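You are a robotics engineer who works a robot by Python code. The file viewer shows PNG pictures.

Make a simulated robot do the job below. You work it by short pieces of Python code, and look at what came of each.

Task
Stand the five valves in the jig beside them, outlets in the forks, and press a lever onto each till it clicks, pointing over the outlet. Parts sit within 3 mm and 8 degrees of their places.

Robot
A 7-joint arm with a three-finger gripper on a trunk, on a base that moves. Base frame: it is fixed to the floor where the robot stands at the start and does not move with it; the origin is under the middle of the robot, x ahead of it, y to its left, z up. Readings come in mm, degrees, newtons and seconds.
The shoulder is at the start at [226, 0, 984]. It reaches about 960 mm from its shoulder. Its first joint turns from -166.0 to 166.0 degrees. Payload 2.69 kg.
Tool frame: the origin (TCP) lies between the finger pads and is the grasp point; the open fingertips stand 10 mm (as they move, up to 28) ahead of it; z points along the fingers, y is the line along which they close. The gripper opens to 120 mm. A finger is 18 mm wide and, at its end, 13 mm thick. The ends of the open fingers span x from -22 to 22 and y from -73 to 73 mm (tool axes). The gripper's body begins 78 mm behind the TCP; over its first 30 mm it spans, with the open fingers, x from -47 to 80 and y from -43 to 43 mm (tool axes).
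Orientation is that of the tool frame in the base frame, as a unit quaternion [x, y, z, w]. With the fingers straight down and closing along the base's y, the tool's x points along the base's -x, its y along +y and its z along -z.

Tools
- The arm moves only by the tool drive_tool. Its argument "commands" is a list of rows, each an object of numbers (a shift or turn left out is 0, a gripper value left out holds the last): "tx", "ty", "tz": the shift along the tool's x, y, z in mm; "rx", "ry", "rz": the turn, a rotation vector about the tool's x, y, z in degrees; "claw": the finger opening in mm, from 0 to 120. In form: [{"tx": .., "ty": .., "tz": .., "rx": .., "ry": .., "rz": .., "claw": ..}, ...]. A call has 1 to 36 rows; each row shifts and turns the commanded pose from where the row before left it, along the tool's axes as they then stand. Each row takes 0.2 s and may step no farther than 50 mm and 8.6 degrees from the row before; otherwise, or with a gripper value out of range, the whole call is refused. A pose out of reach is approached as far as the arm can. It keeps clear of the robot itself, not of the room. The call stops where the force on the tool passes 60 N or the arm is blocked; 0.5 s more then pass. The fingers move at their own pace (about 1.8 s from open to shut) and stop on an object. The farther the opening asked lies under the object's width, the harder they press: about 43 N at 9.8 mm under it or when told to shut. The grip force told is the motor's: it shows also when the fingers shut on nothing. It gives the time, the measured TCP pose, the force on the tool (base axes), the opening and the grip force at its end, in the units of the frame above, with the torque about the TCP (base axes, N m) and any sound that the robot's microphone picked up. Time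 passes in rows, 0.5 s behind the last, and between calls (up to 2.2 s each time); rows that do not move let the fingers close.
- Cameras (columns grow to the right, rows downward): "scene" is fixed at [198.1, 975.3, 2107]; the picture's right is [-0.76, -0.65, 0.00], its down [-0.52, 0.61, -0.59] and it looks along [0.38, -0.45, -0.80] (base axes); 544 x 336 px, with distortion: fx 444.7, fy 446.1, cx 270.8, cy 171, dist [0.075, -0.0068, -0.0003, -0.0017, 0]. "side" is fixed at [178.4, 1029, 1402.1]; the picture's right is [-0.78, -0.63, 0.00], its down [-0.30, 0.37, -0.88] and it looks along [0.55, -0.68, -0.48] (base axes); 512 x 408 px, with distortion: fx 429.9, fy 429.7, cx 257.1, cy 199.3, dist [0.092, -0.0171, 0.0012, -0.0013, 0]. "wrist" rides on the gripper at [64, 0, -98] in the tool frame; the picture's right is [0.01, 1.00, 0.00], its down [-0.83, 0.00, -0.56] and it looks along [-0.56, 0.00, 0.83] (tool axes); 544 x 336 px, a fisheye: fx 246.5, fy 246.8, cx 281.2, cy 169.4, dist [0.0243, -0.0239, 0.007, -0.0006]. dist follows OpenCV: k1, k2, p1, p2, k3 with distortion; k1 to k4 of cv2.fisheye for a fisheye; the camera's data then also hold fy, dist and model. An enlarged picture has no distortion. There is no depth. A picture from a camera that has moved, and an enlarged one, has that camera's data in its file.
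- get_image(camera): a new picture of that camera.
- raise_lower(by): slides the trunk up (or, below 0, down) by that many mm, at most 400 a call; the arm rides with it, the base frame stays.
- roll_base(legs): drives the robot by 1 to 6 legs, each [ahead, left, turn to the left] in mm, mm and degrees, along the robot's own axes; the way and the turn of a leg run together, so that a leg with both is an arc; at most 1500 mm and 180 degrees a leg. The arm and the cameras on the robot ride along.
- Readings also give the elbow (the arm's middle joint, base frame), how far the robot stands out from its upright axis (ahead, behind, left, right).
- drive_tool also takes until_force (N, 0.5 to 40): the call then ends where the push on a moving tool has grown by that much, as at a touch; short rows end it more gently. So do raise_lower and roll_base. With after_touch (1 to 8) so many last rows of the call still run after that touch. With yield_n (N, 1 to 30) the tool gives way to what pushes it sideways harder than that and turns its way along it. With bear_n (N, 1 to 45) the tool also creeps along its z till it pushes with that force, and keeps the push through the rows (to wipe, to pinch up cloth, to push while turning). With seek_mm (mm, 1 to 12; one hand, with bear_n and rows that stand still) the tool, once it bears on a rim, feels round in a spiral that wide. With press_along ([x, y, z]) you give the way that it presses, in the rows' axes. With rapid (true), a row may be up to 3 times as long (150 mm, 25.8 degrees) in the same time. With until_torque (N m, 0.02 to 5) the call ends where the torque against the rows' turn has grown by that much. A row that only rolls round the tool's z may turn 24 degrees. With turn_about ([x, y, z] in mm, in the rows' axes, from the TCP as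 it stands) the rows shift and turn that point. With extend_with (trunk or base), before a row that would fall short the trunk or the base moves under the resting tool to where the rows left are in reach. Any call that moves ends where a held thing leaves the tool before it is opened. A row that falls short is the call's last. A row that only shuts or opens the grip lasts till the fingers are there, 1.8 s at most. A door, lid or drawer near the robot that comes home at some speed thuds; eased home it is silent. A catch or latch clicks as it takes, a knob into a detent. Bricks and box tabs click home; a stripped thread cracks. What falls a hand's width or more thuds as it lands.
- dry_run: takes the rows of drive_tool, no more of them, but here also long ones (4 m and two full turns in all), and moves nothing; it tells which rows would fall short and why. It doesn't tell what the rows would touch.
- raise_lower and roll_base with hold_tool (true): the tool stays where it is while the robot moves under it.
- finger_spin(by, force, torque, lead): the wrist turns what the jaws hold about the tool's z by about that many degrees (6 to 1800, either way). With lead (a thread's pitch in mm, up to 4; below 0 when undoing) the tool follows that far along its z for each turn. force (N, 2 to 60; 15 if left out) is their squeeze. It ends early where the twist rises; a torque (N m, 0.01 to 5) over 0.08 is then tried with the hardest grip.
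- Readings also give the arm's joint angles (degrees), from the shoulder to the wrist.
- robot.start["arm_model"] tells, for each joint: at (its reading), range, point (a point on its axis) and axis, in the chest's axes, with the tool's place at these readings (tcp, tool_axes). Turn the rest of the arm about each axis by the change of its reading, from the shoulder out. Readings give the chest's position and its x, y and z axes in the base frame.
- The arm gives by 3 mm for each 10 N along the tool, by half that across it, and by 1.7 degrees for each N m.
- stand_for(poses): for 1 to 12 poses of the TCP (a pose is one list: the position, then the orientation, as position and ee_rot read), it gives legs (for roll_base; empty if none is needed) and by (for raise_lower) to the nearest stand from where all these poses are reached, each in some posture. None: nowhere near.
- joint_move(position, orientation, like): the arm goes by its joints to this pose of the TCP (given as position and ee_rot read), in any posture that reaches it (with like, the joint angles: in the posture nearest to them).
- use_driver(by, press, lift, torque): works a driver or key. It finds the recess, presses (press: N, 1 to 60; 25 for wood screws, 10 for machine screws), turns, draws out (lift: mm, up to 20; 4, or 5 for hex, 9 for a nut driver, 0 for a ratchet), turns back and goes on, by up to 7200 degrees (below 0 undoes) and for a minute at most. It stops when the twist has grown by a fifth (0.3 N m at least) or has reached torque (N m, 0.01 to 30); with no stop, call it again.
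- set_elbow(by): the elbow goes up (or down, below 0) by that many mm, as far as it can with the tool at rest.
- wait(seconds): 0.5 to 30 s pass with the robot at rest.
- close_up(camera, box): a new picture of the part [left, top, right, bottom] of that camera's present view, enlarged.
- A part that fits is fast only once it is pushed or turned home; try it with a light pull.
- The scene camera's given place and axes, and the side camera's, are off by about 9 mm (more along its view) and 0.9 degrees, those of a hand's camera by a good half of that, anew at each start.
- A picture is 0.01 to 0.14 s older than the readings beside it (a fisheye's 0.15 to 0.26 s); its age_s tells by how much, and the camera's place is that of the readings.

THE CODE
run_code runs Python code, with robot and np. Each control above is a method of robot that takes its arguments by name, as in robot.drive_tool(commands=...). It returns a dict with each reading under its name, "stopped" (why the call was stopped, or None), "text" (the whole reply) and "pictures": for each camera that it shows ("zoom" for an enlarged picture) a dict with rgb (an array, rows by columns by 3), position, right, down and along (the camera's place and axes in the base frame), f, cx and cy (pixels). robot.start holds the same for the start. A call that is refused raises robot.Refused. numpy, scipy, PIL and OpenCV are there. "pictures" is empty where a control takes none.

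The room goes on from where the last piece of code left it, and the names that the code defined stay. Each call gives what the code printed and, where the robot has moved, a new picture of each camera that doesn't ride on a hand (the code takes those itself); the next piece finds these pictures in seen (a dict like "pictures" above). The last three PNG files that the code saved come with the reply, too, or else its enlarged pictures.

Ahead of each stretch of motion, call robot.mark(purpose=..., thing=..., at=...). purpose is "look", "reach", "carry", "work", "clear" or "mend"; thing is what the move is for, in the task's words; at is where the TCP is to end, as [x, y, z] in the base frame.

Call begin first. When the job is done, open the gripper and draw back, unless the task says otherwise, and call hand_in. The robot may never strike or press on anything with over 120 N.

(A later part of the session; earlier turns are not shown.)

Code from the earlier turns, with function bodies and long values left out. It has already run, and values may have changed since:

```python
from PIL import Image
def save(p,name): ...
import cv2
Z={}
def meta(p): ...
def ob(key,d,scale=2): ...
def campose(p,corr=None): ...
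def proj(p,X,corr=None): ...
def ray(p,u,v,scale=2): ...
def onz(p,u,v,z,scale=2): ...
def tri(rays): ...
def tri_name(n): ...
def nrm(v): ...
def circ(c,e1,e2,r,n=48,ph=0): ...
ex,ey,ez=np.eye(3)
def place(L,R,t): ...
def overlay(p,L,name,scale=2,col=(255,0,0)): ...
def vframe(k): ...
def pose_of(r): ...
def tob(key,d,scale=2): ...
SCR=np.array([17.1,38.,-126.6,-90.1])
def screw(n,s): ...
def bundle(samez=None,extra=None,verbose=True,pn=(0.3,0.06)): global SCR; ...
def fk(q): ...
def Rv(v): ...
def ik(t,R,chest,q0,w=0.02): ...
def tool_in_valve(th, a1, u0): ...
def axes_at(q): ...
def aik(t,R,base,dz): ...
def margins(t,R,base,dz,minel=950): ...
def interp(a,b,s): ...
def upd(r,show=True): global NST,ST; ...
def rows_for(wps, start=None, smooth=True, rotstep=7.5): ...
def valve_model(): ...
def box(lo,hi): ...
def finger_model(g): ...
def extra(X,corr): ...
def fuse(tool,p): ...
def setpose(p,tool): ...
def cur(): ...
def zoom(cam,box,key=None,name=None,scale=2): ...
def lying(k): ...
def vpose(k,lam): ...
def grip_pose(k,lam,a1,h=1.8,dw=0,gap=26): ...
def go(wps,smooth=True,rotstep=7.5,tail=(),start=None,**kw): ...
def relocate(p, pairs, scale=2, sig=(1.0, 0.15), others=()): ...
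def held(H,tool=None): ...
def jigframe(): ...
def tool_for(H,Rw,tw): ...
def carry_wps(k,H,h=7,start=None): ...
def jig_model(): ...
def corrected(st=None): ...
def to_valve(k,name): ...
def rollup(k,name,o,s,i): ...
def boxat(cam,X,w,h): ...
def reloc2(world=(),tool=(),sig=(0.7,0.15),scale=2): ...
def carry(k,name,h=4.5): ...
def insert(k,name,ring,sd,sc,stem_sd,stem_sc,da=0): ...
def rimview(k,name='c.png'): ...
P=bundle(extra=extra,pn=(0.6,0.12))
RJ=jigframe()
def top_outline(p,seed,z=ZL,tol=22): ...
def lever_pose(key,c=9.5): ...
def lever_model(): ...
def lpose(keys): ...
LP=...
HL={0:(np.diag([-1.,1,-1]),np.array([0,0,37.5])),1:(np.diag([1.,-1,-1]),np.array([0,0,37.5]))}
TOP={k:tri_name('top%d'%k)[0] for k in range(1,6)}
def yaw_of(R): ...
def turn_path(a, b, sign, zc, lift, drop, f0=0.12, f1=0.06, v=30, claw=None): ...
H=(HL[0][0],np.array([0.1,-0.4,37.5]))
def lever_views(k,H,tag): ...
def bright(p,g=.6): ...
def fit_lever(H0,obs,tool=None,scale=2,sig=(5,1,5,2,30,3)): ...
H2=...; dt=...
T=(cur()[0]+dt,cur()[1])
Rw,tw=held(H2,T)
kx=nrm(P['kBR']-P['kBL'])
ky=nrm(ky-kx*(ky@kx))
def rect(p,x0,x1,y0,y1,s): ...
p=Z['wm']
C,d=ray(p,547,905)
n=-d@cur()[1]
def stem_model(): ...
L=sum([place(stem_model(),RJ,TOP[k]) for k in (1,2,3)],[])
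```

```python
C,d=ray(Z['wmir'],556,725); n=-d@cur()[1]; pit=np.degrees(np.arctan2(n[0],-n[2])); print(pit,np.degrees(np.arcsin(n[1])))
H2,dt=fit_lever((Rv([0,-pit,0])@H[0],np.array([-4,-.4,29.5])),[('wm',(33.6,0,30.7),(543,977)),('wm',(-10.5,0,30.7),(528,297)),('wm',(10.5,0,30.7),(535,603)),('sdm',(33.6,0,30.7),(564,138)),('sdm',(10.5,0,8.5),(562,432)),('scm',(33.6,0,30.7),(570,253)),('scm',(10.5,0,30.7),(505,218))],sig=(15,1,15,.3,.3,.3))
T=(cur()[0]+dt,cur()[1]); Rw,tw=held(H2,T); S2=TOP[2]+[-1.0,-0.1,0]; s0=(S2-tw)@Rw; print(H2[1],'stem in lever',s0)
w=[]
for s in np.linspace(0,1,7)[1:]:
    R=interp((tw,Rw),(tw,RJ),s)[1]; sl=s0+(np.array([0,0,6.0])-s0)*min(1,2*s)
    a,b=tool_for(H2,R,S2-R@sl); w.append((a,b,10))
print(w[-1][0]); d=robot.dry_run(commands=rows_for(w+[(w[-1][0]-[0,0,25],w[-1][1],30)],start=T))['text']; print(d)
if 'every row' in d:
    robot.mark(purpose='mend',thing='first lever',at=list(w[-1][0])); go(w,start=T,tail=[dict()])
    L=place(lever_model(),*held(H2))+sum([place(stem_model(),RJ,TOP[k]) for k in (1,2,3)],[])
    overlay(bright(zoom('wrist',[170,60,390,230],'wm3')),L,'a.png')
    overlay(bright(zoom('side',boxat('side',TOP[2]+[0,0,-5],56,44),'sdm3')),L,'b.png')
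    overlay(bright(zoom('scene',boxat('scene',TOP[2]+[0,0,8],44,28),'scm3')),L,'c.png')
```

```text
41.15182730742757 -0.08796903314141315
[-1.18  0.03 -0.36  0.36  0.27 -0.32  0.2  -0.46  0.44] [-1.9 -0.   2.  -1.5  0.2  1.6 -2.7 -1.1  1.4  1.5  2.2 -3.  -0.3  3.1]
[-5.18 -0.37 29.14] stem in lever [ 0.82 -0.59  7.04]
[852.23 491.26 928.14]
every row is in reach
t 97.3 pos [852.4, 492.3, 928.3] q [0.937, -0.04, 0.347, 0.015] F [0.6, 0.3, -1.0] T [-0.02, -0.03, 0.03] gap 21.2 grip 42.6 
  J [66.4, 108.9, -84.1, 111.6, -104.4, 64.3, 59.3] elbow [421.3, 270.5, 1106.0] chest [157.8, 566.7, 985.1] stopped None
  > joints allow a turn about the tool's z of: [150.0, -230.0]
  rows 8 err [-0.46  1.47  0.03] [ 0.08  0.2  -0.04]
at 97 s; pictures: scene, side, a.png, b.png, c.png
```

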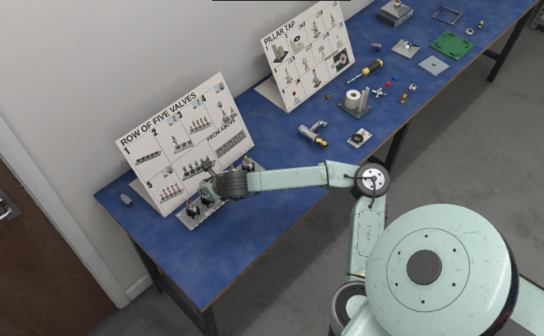

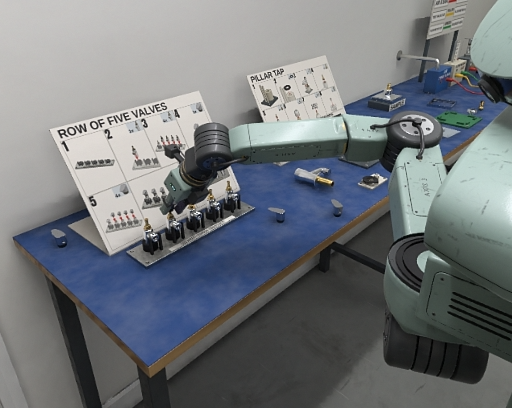

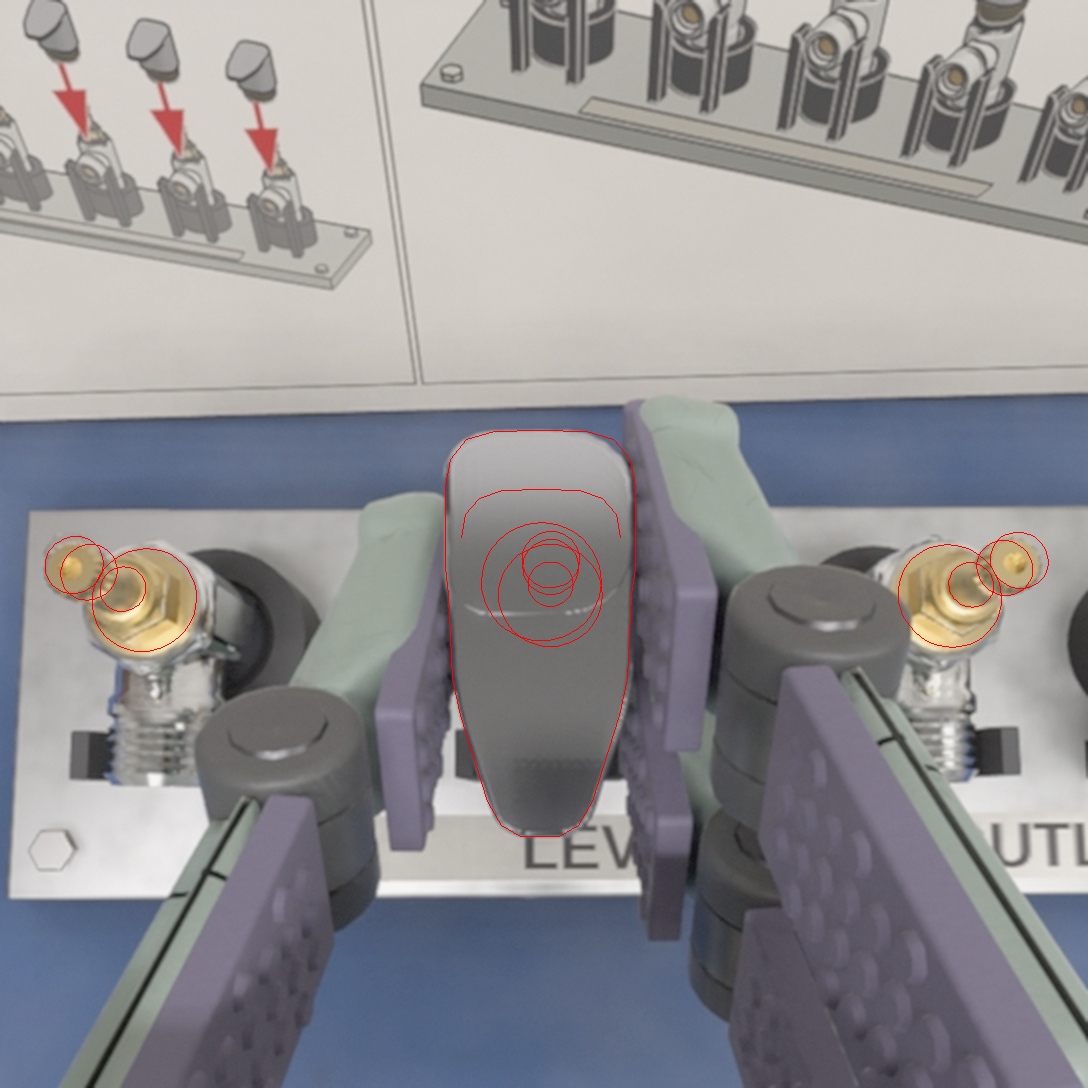

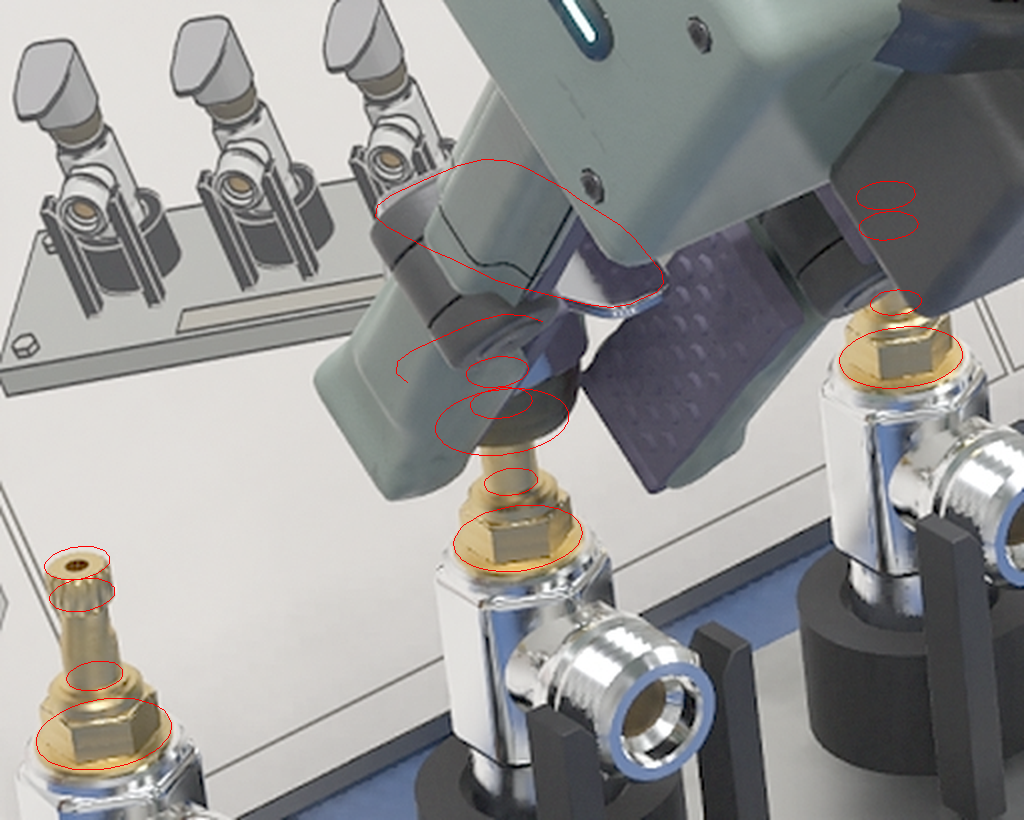

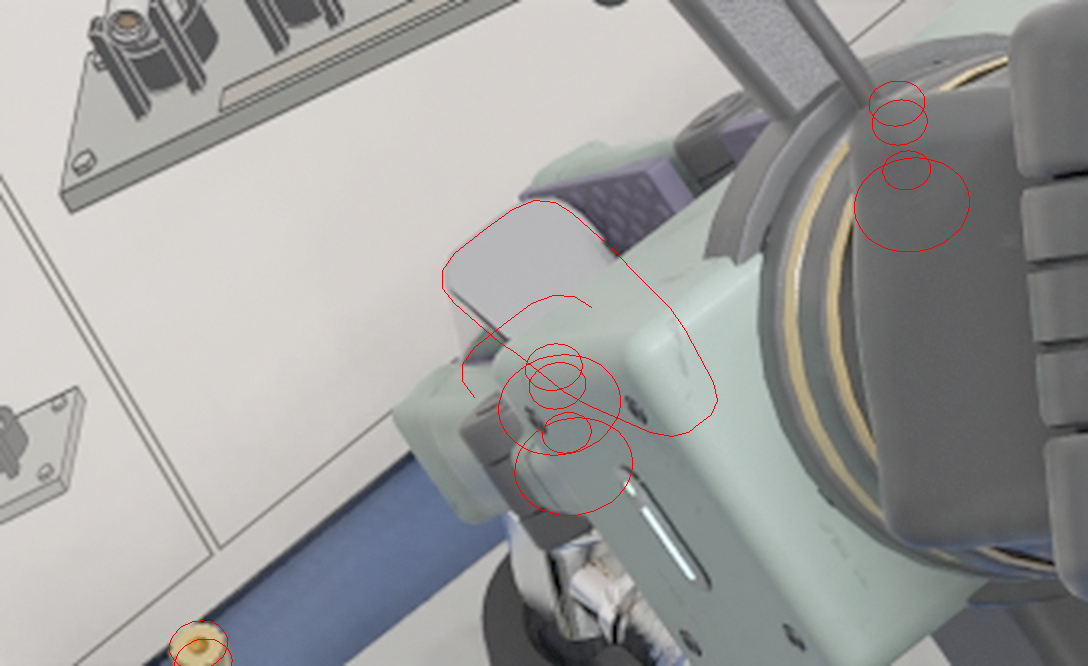

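```python
st=reloc2([('wm3',TOP[1],(70,567)),('wm3',TOP[3],(1016,563)),('wm3',P['bFL'],(50,851))],[('sdm3',screw('d',SCR),(565,3))][:0]+[('sdm3',screw('a',SCR),(700,35)),('sdm3',screw('c',SCR),(593,185))])
Rw,tw=held(H2,st); print('mouth-stem',Rw@[0,0,9]+tw-TOP[2],Rw[:,2]*100)
def skirt(): return [circ([0,0,8.3],ex,ey,9.8),circ([0,0,4],ex,ey,9.2),circ([0,0,0],ex,ey,7.3)]
L=place(lever_model()[:1]+skirt(),Rw,tw)+place(stem_model(),RJ,TOP[2])
p=zoom('side',boxat('side',TOP[2]+[0,0,0],26,21),'sdm4'); overlay(bright(p),L,'a.png'); overlay(bright(p),[],'b.png')
overlay(bright(Z['sdL4']),place(lever_model()[:1]+skirt(),*LP[4]),'c.png')
```

```text
shift [ 0.26 -0.59 -0.26 -0.04 -0.15  0.04] res [-0.5 -0.  -0.  -0.1  0.6 -0.7 -0.2 -0.2 -0.4  0.1]
mouth-stem [-1.22  0.8   2.76] [  0.09  -0.07 100.  ]
at 97 s; pictures: a.png, b.png, c.png
```

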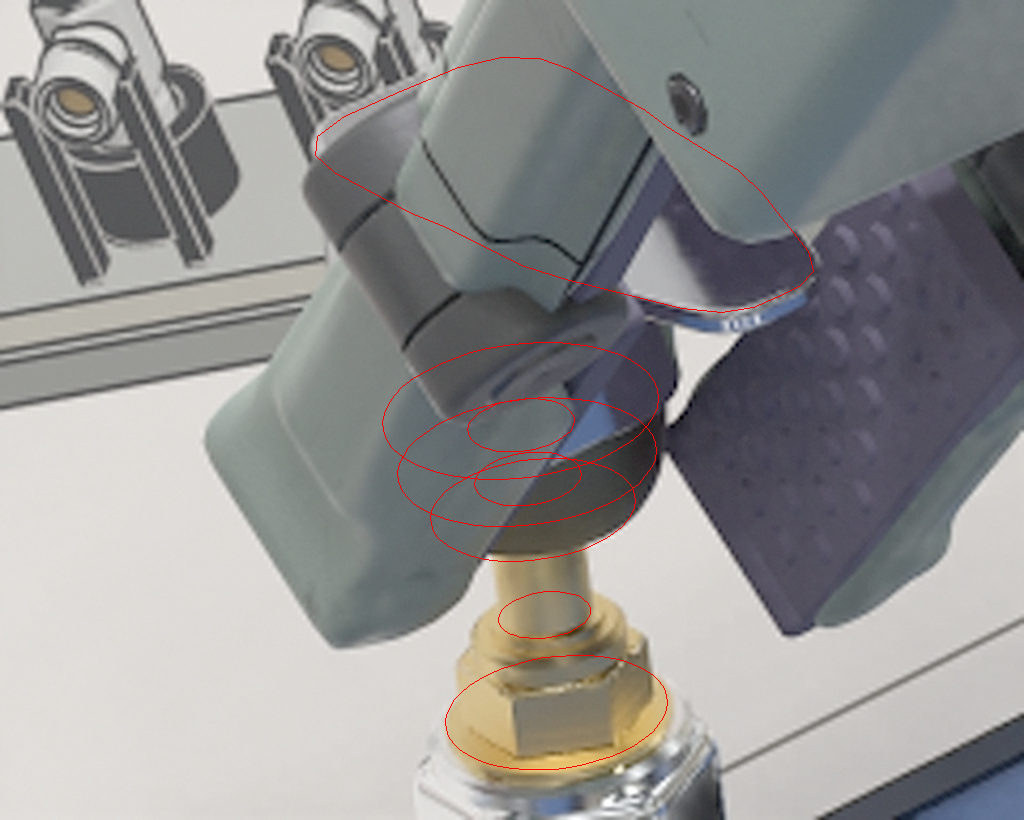

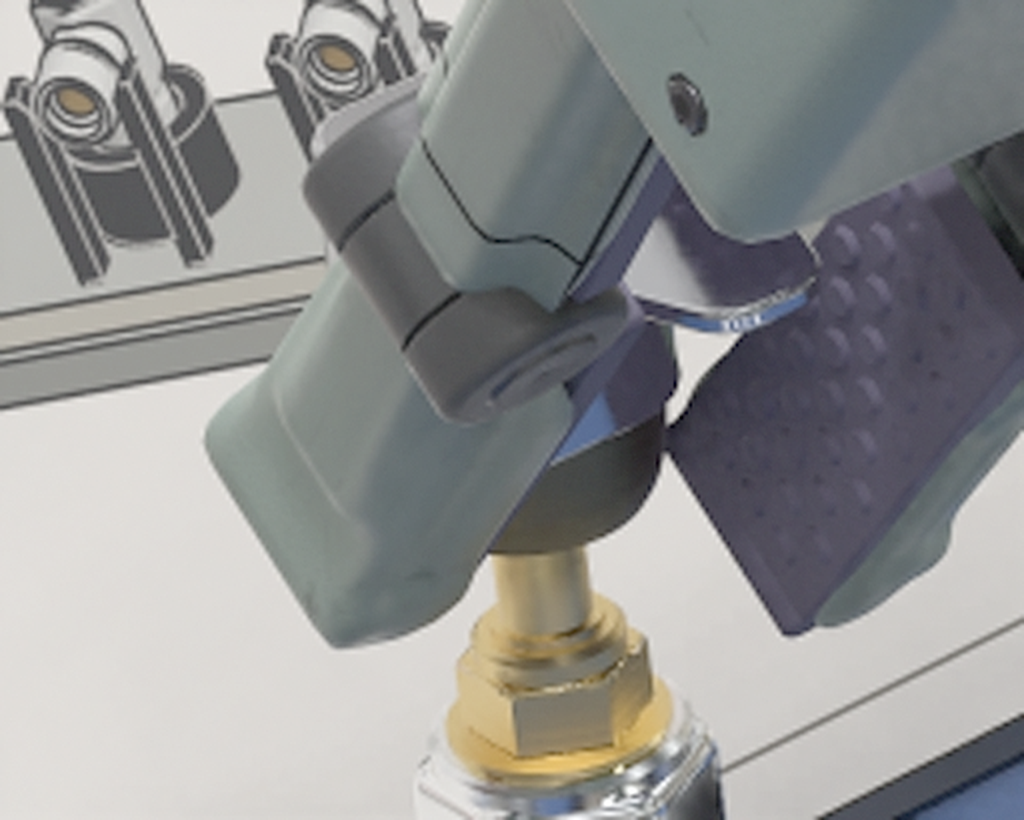

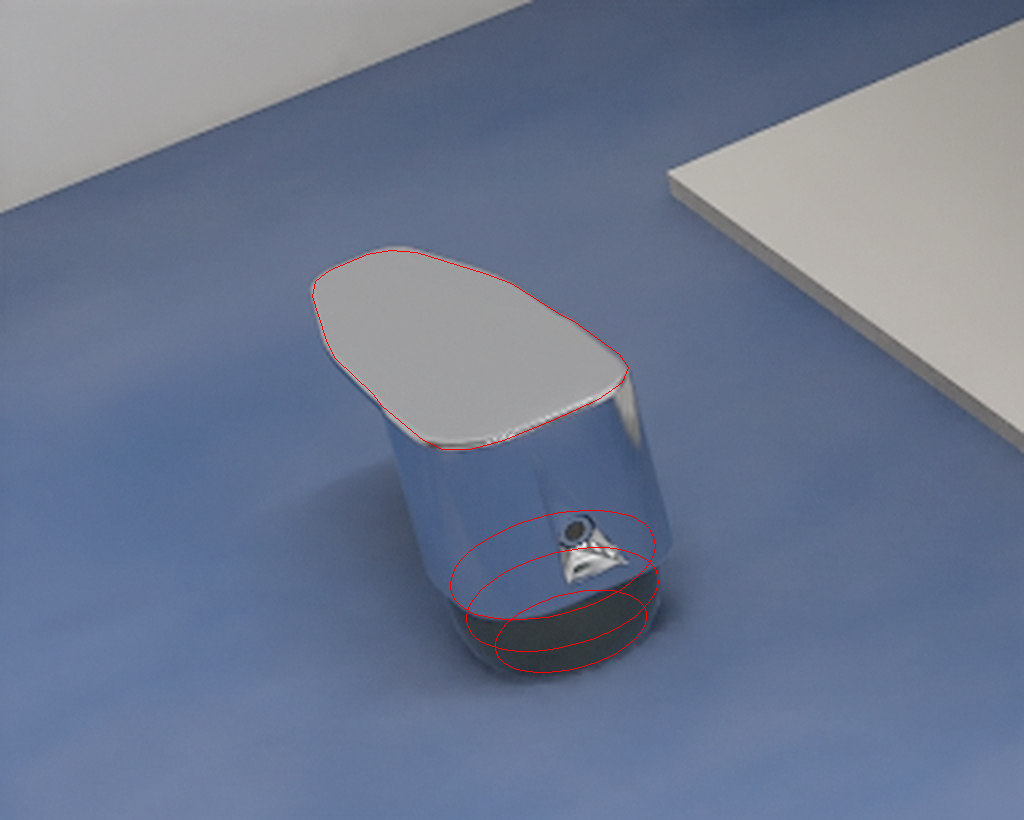

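```python
def skirt(): return [circ([0,0,8.3],ex,ey,10.2),circ([0,0,4],ex,ey,9.5),circ([0,0,0.3],ex,ey,7.3)]
t,R=st; d=np.array([1.2,-0.7,0])
robot.mark(purpose='work',thing='first lever',at=list(t+d+[0,0,-17]))
r=go([(t+d+[0,0,-0.6],R,0.8),(t+d+[0,0,-5],R,1),(t+d+[0,0,-9],R,2)],start=st,until_force=5,tail=[dict()])
print('depth',held(H2)[1]-TOP[2])
def views3(H,k,tag):
    L=place(lever_model()[:1]+skirt(),*held(H))+sum([place(stem_model(),RJ,TOP[j]) for j in range(1,6)],[])
    overlay(bright(zoom('wrist',[170,60,390,230],'w'+tag)),L,'a.png')
    overlay(bright(zoom('side',boxat('side',TOP[k],26,21),'sd'+tag)),L,'b.png')
views3(H2,2,'m5')
```

```text
t 99.7 pos [852.4, 492.2, 924.2] q [0.937, -0.039, 0.348, 0.015] F [0.1, 0.2, 0.4] T [-0.01, 0.0, 0.0] gap 21.2 grip 42.8 
  J [66.4, 108.6, -84.5, 111.7, -105.1, 64.0, 59.6] elbow [424.5, 270.2, 1103.2] chest [157.8, 566.7, 985.0] stopped stopped in row 9: the force on the tool changed by as much as was asked; the commanded pose now lies on the row's line, as far along as the tool got
  > joints allow a turn about the tool's z of: [150.0, -230.0]
  > stopped in row 9: the force on the tool changed by as much as was asked; the commanded pose now lies on the row's line, as far along as the tool got
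  rows 11 err [-0.73  0.93  5.29] [ 0.03 -0.02  0.01]
depth [-0.75  1.05 -9.95]
at 100 s; pictures: scene, side, a.png, b.png
```

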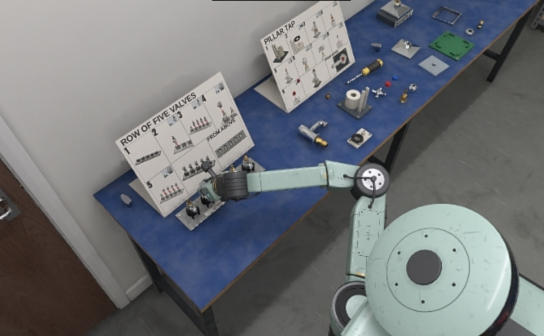

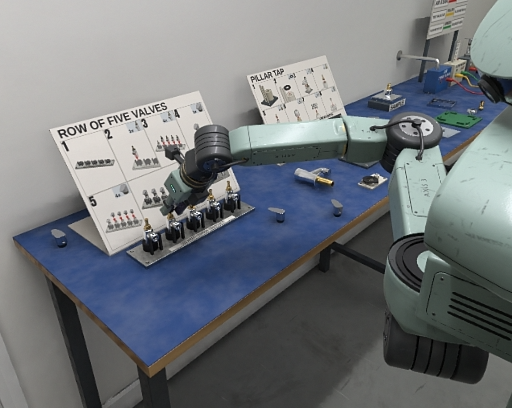

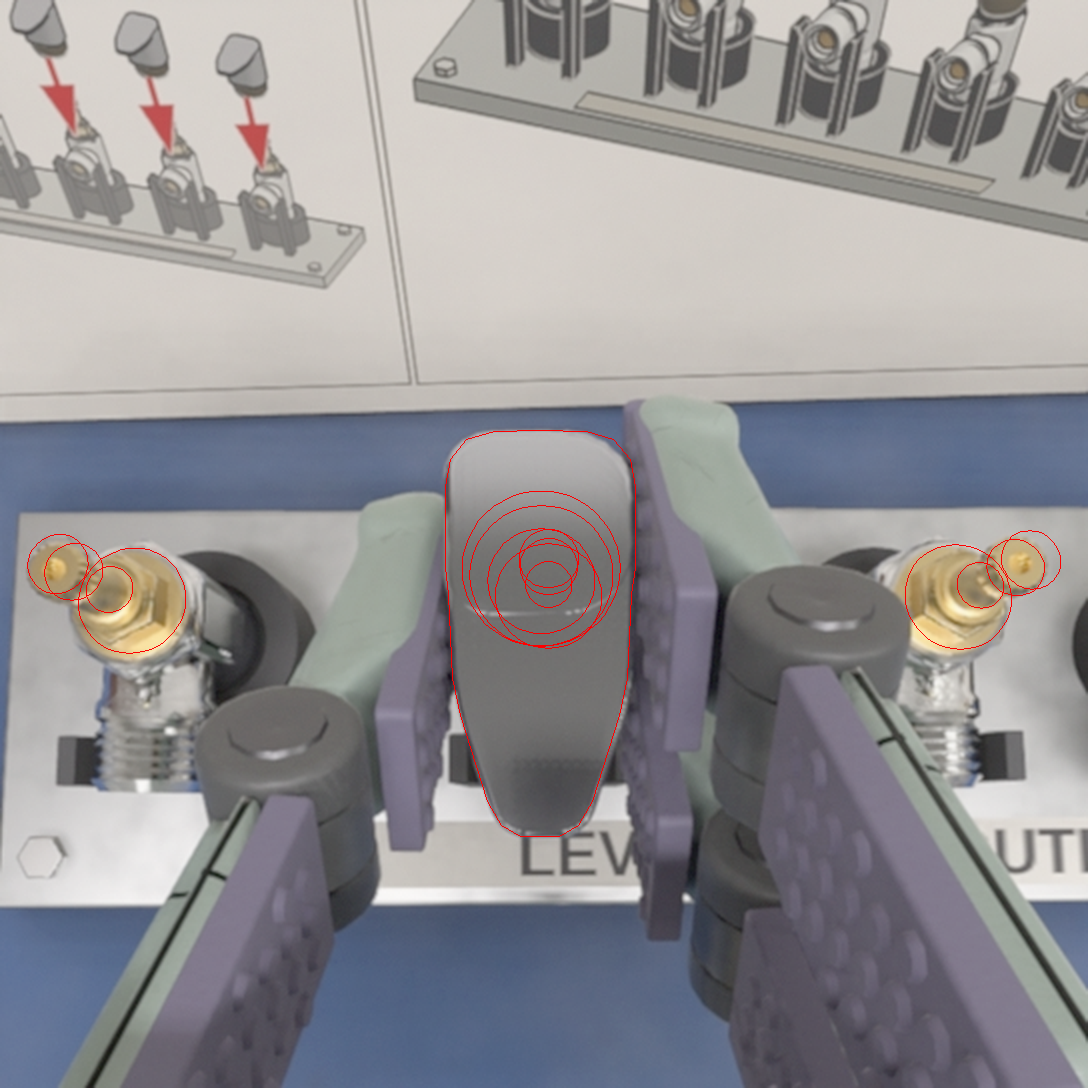

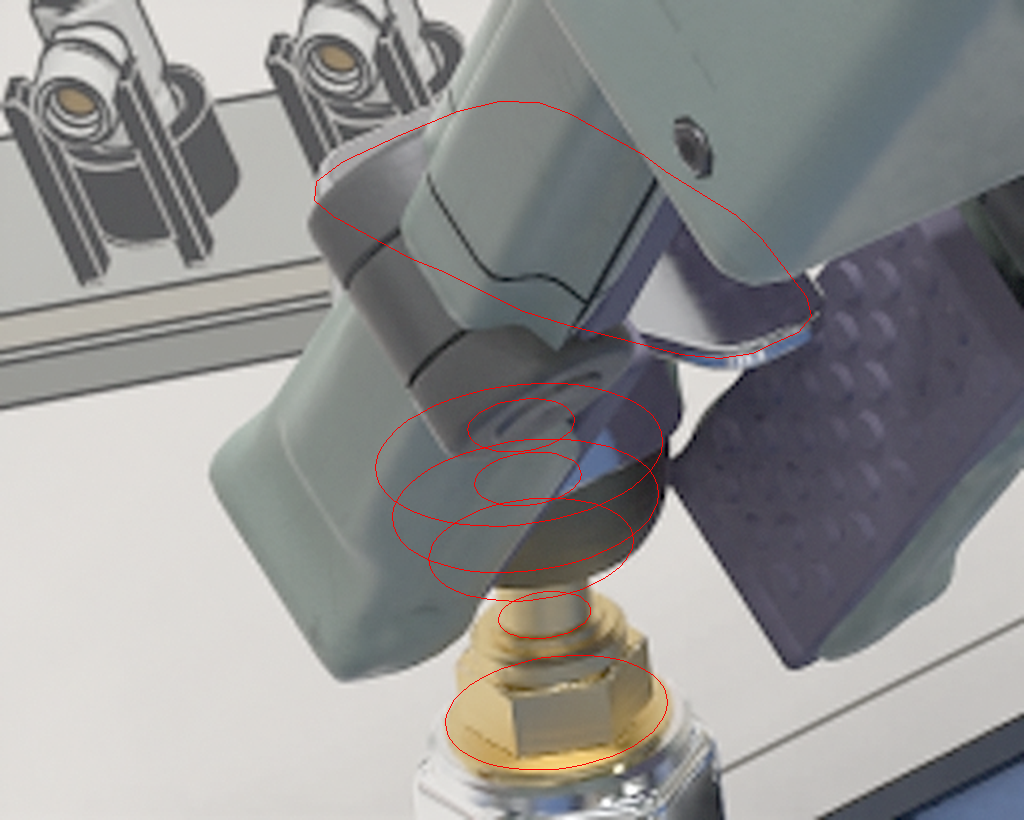

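```python
st=reloc2([('wm5',TOP[1],(56,569)),('wm5',TOP[3],(1021,564)),('wm5',P['bFL'],(41,857))],[('sdm5',screw('c',SCR),(692,147))])
Rw,tw=held(H2,st); print('mouth-stem',Rw@[0,0,9]+tw-TOP[2],Rw[:,2]*100,yaw_of(Rw))
```

```text
shift [ 0.24 -0.74  0.54 -0.05 -0.23 -0.01] res [-0.9 -0.6  1.2 -0.2 -0.1 -0.3 -0.4 -0.6]
mouth-stem [-0.44  0.29 -0.35] [ -0.35  -0.03 100.  ] 175.54842053269343
at 100 s; pictures: none, as the robot has not moved
```

```python
dn=cur()[1].T@[0,0,-1.]
r=upd(robot.drive_tool(commands=[dict()]*5,bear_n=10,seek_mm=3,press_along=[float(x) for x in dn]))
print('depth',held(H2)[1]-TOP[2])
views3(H2,2,'m6')
```

```text
t 102.1 pos [852.5, 492.3, 909.3] q [0.934, -0.041, 0.354, 0.013] F [1.1, -0.2, 2.6] T [0.0, -0.07, -0.01] gap 21.2 grip 42.9 
  J [66.6, 107.4, -85.9, 113.1, -107.8, 63.0, 61.2] elbow [424.6, 264.9, 1094.9] chest [157.6, 566.8, 985.0] stopped stopped in row 5: it sank and bears again, or is held from two sides; the commanded pose is now the measured one
  > mean force: [-0.21, 0.2, 2.72]
  > joints allow a turn about the tool's z of: [150.0, -230.0]
  > the tool went since the first touch: [-0.5, 0.8, -0.6]
  > heard: snap
  > stopped in row 5: it sank and bears again, or is held from two sides; the commanded pose is now the measured one
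depth [ -1.04   1.93 -24.69]
at 102 s; pictures: scene, side, a.png, b.png
```

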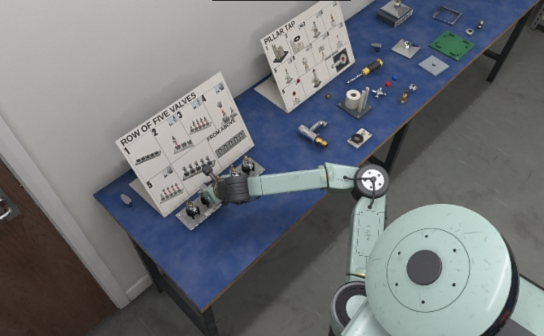

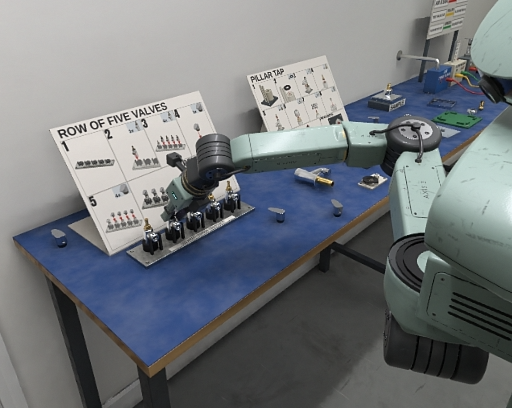

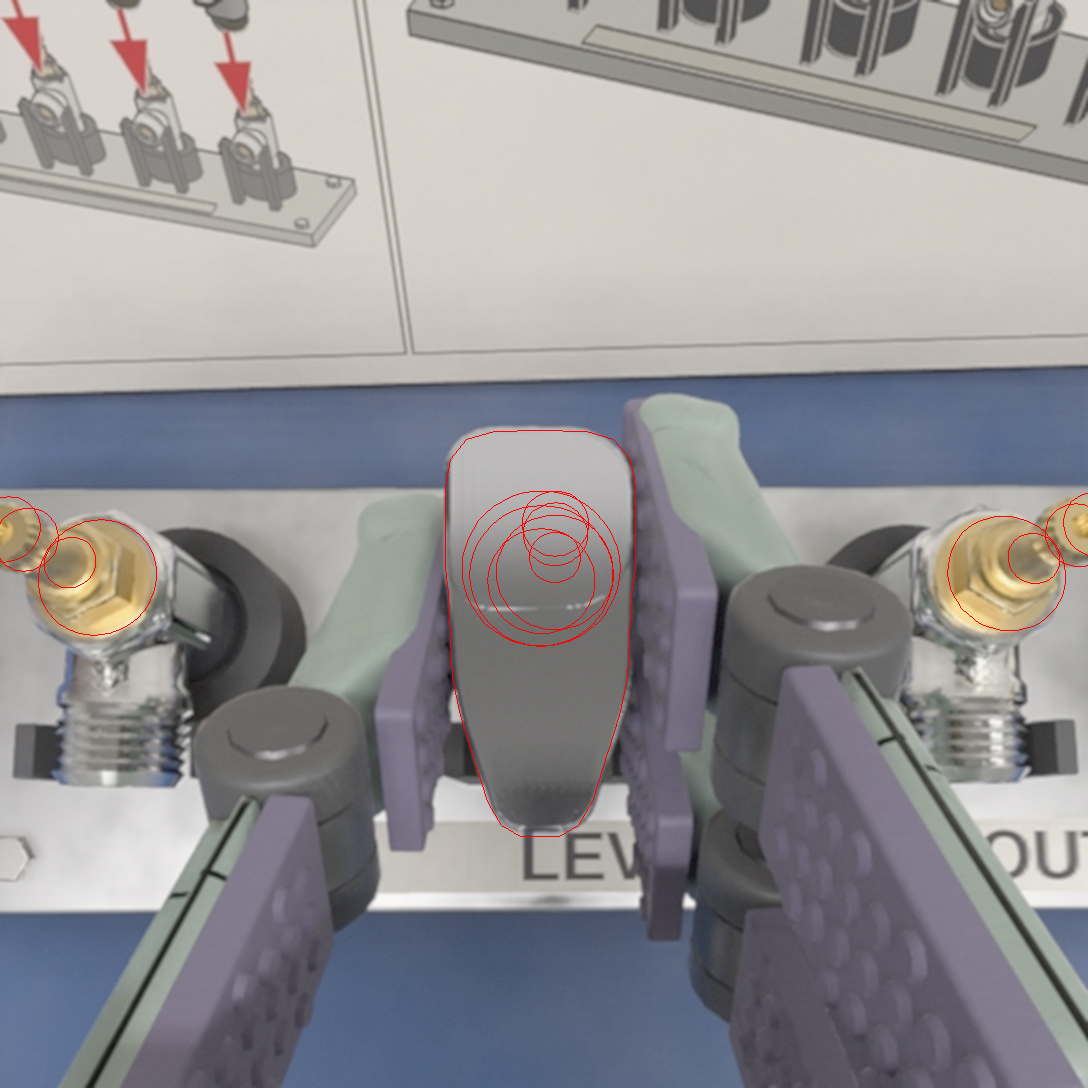

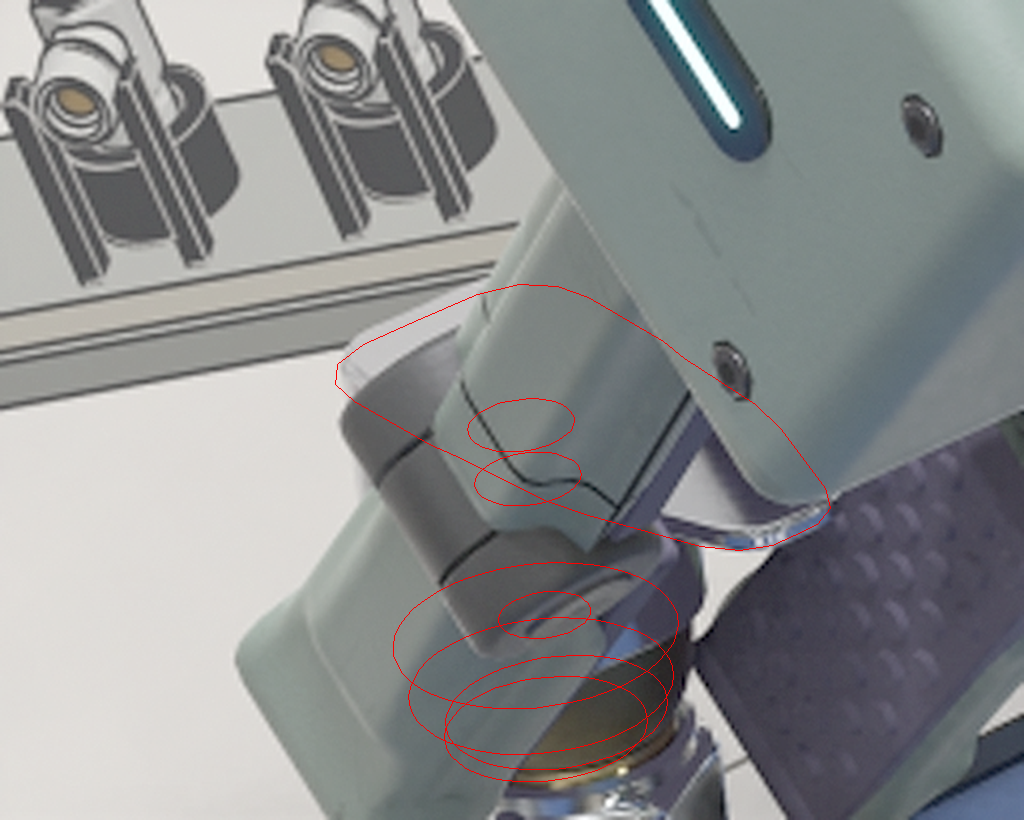

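```python
def outlet_view(k,key):
    return zoom('side',boxat('side',TOP[k]+[-8,0,-25],50,50),key)
def pull(k,name,dz=3.2):
    a=outlet_view(k,'pa'); t,R=cur()
    robot.mark(purpose='work',thing=name,at=list(t+[0,0,dz]))
    go([(t+[0,0,dz],R,2)],tail=[dict(),dict()],smooth=False)
    b=outlet_view(k,'pb'); Image.fromarray(np.hstack([bright(a)['rgb'],bright(b)['rgb']])).resize((1536,615),Image.LANCZOS).save('a.png')
pull(2,'first lever')
```

```text
t 102.9 pos [850.9, 492.9, 912.4] q [0.935, -0.041, 0.352, 0.014] F [-1.3, -0.6, -1.3] T [-0.04, 0.02, 0.02] gap 21.2 grip 43.2 
  J [66.5, 107.6, -85.6, 112.8, -107.2, 63.3, 60.8] elbow [425.3, 268.6, 1095.0] chest [157.9, 566.7, 985.0] stopped None
  > mean force: [-0.48, -0.47, -1.42]
  > joints allow a turn about the tool's z of: [150.0, -230.0]
  rows 4 err [-0.55  0.38 -0.24] [-0.07  0.24 -0.03]
at 103 s; pictures: scene, side, a.png
```

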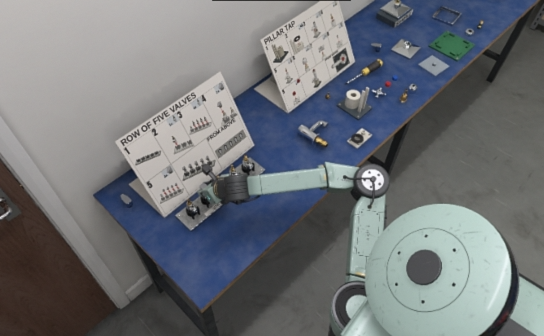

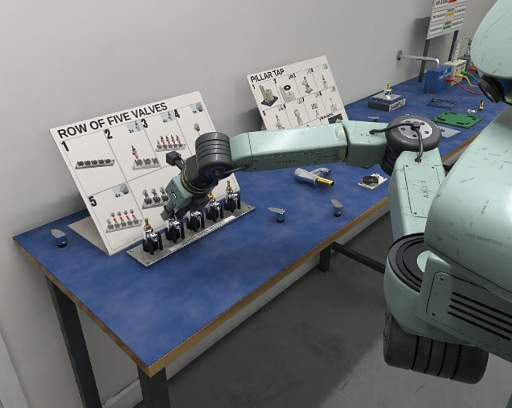

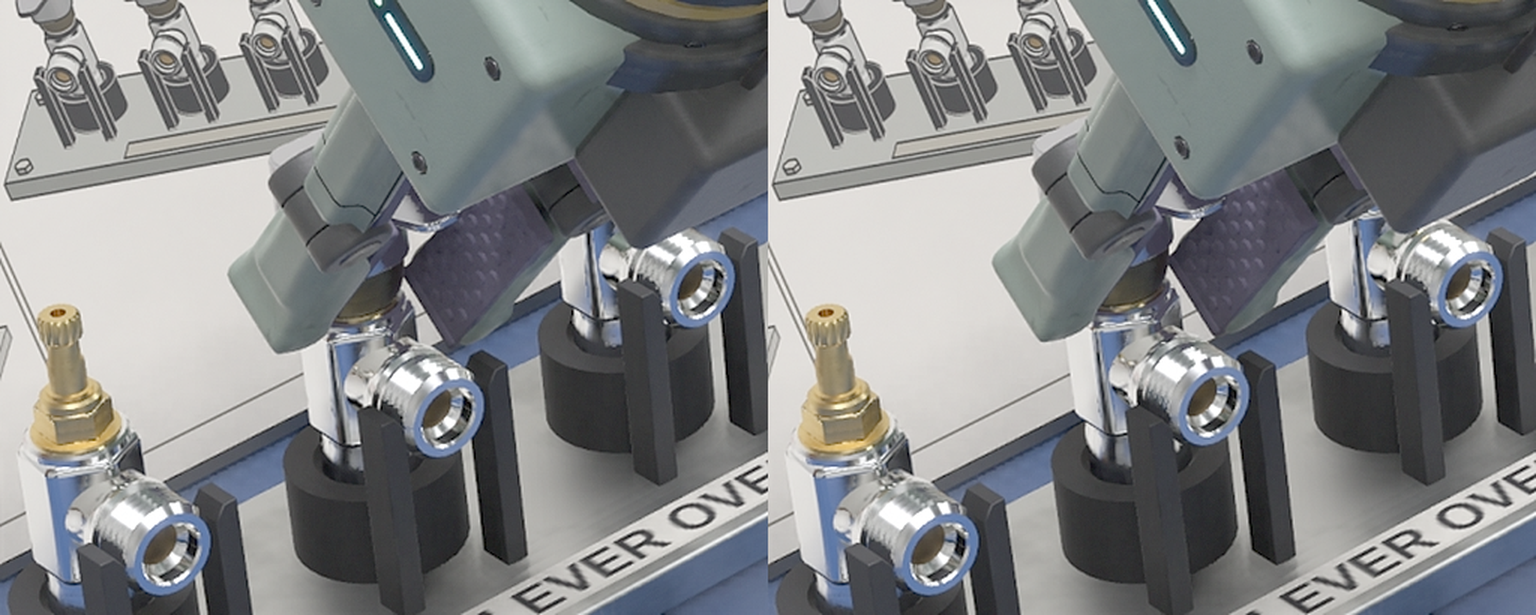

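```python
def setdown(name,dz=2.8):
    t,R=cur(); robot.mark(purpose='clear',thing=name,at=list(t-[0,0,dz]))
    go([(t-[0,0,dz],R,3)],smooth=False,tail=[dict(),dict(claw=33)])
setdown('first lever')
t,R=cur(); g=tool_for(HL[1],*LP[2]); hov=(g[0]+[0,0,42],g[1])
back=(t+RJ[:,0]*22+[0,0,52],R); mid=interp(back,hov,.5); mid=(np.r_[mid[0][:2],962]+[-10,0,0],mid[1])
w=[(back[0],back[1],16),(mid[0],mid[1],32),(hov[0],hov[1],32),(g[0],g[1],12)]
d=robot.dry_run(commands=rows_for(w,start=cur()))['text']; print(d)
if 'every row' in d:
    robot.mark(purpose='reach',thing='second lever',at=list(g[0])); go(w,tail=[dict()])
    overlay(zoom('wrist',[200,30,360,190],'wl2'),place(lever_model(),*held(HL[1])),'a.png')
    overlay(bright(zoom('side',boxat('side',TOP[2]+[0,0,-20],70,56),'sdd2')),place(lever_model()[:1]+skirt(),RJ,TOP[2]-[0,0,23.4]),'b.png')
```

```text
t 103.8 pos [852.7, 493.2, 909.1] q [0.935, -0.041, 0.352, 0.013] F [0.7, 0.0, -0.3] T [0.02, 0.01, -0.01] gap 33.0 grip 0.1 
  J [66.5, 107.3, -85.9, 112.9, -107.7, 63.0, 61.1] elbow [427.2, 266.0, 1096.4] chest [157.8, 566.8, 985.1] stopped None
  > mean force: [-0.16, -0.49, 0.1]
  > joints allow a turn about the tool's z of: [150.0, -230.0]
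  rows 3 err [ 0.62 -0.19 -0.19] [ 0.07 -0.07 -0.04]
every row is in reach
t 108.0 pos [717.5, 263.3, 856.6] q [0.992, 0.129, -0.001, 0.001] F [-0.1, 0.5, -0.4] T [0.04, -0.02, 0.0] gap 33.0 grip 0.2 
  J [78.9, 102.1, -86.6, 89.2, -78.1, 93.6, -3.9] elbow [360.2, 228.1, 1060.0] chest [156.3, 566.9, 985.1] stopped None
  > joints allow a turn about the tool's z of: [180.0, -170.0]
  rows 20 err [ 0.93 -0.16 -0.27] [-0.13  0.11  0.17]
at 108 s; pictures: scene, side, a.png, b.png
```

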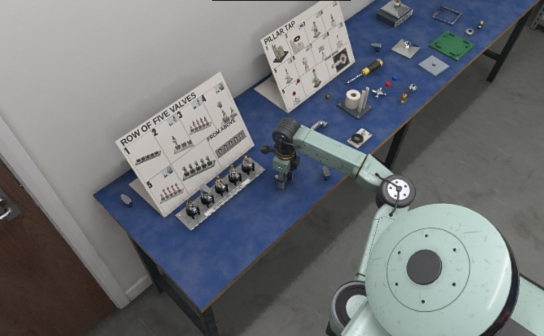

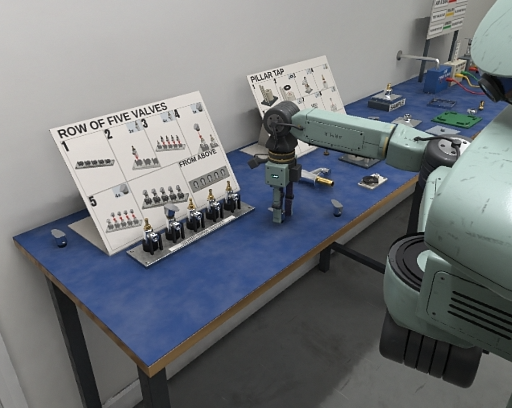

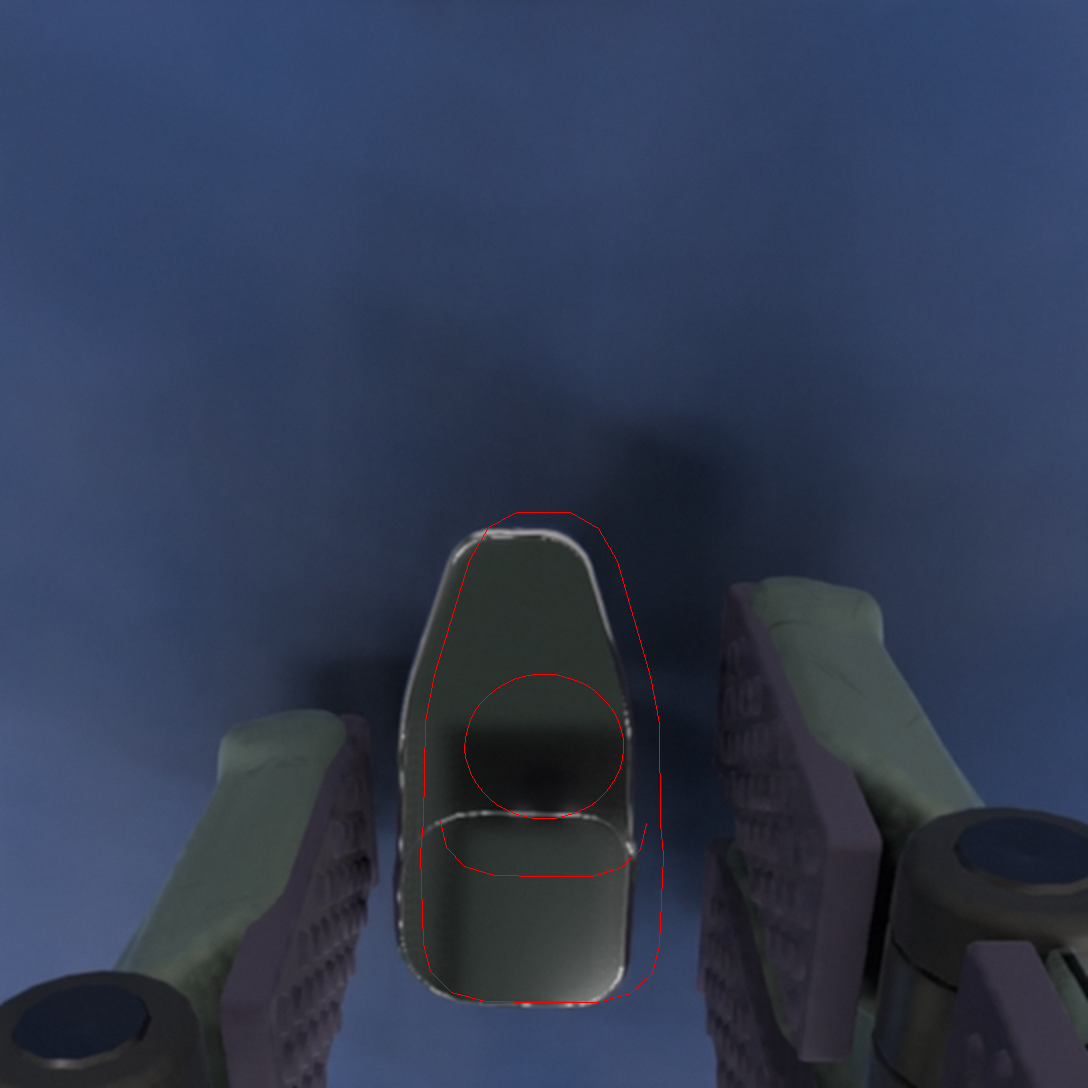

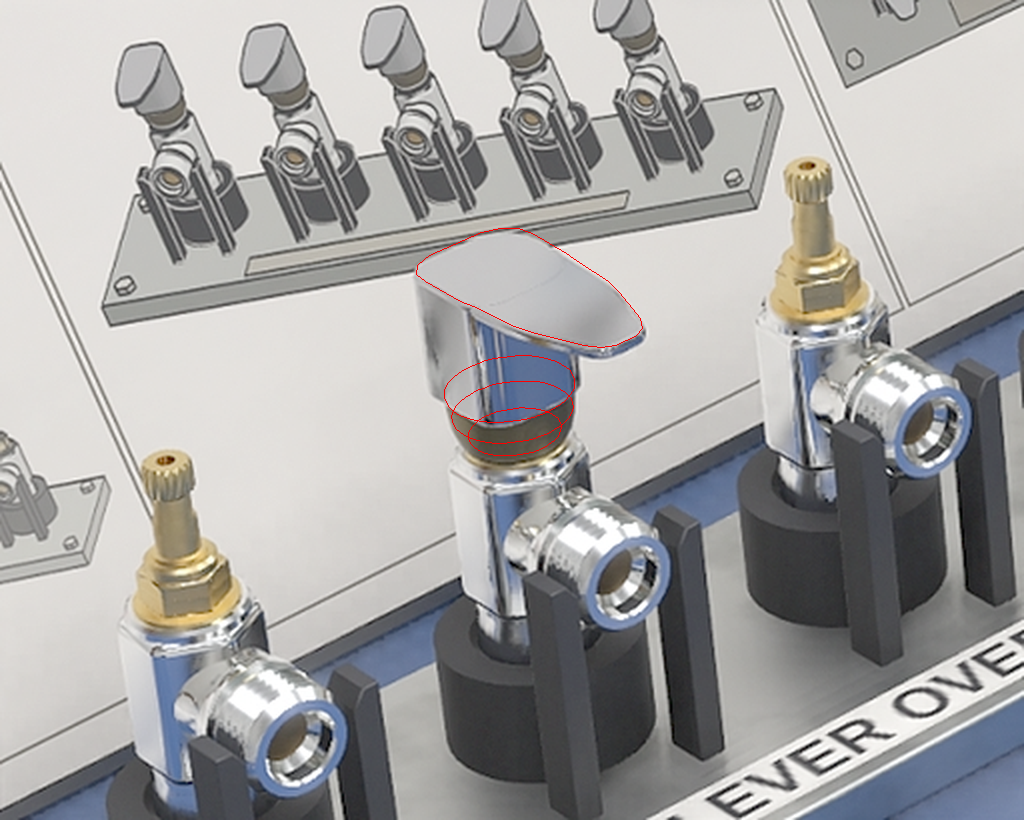

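```python
upd(robot.drive_tool(commands=[dict(ty=-1.8,tx=-0.6),dict(claw=8),dict()]))
H=(HL[1][0],np.array([0,-0.3,37.5]))
overlay(bright(zoom('wrist',[230,90,330,190],'wlg2')),place(lever_model(),*held(H)),'a.png')
overlay(bright(zoom('side',boxat('side',cur()[0]-[0,0,15],50,40),'sdlg2')),place(lever_model()[:1]+skirt(),*held(H))+place(finger_model(21.2),cur()[1],cur()[0]),'b.png')
```

```text
t 109.3 pos [714.7, 265.7, 857.3] q [0.992, 0.129, -0.001, 0.001] F [0.5, -0.2, -0.9] T [-0.01, -0.01, 0.04] gap 21.1 grip 42.3 
  J [79.0, 102.1, -86.5, 89.6, -78.0, 93.6, -3.5] elbow [360.1, 228.2, 1064.9] chest [156.3, 566.9, 985.1] stopped None
  > mean force: [-0.09, 0.27, 0.04]
  > joints allow a turn about the tool's z of: [180.0, -170.0]
at 109 s; pictures: scene, side, a.png, b.png
```

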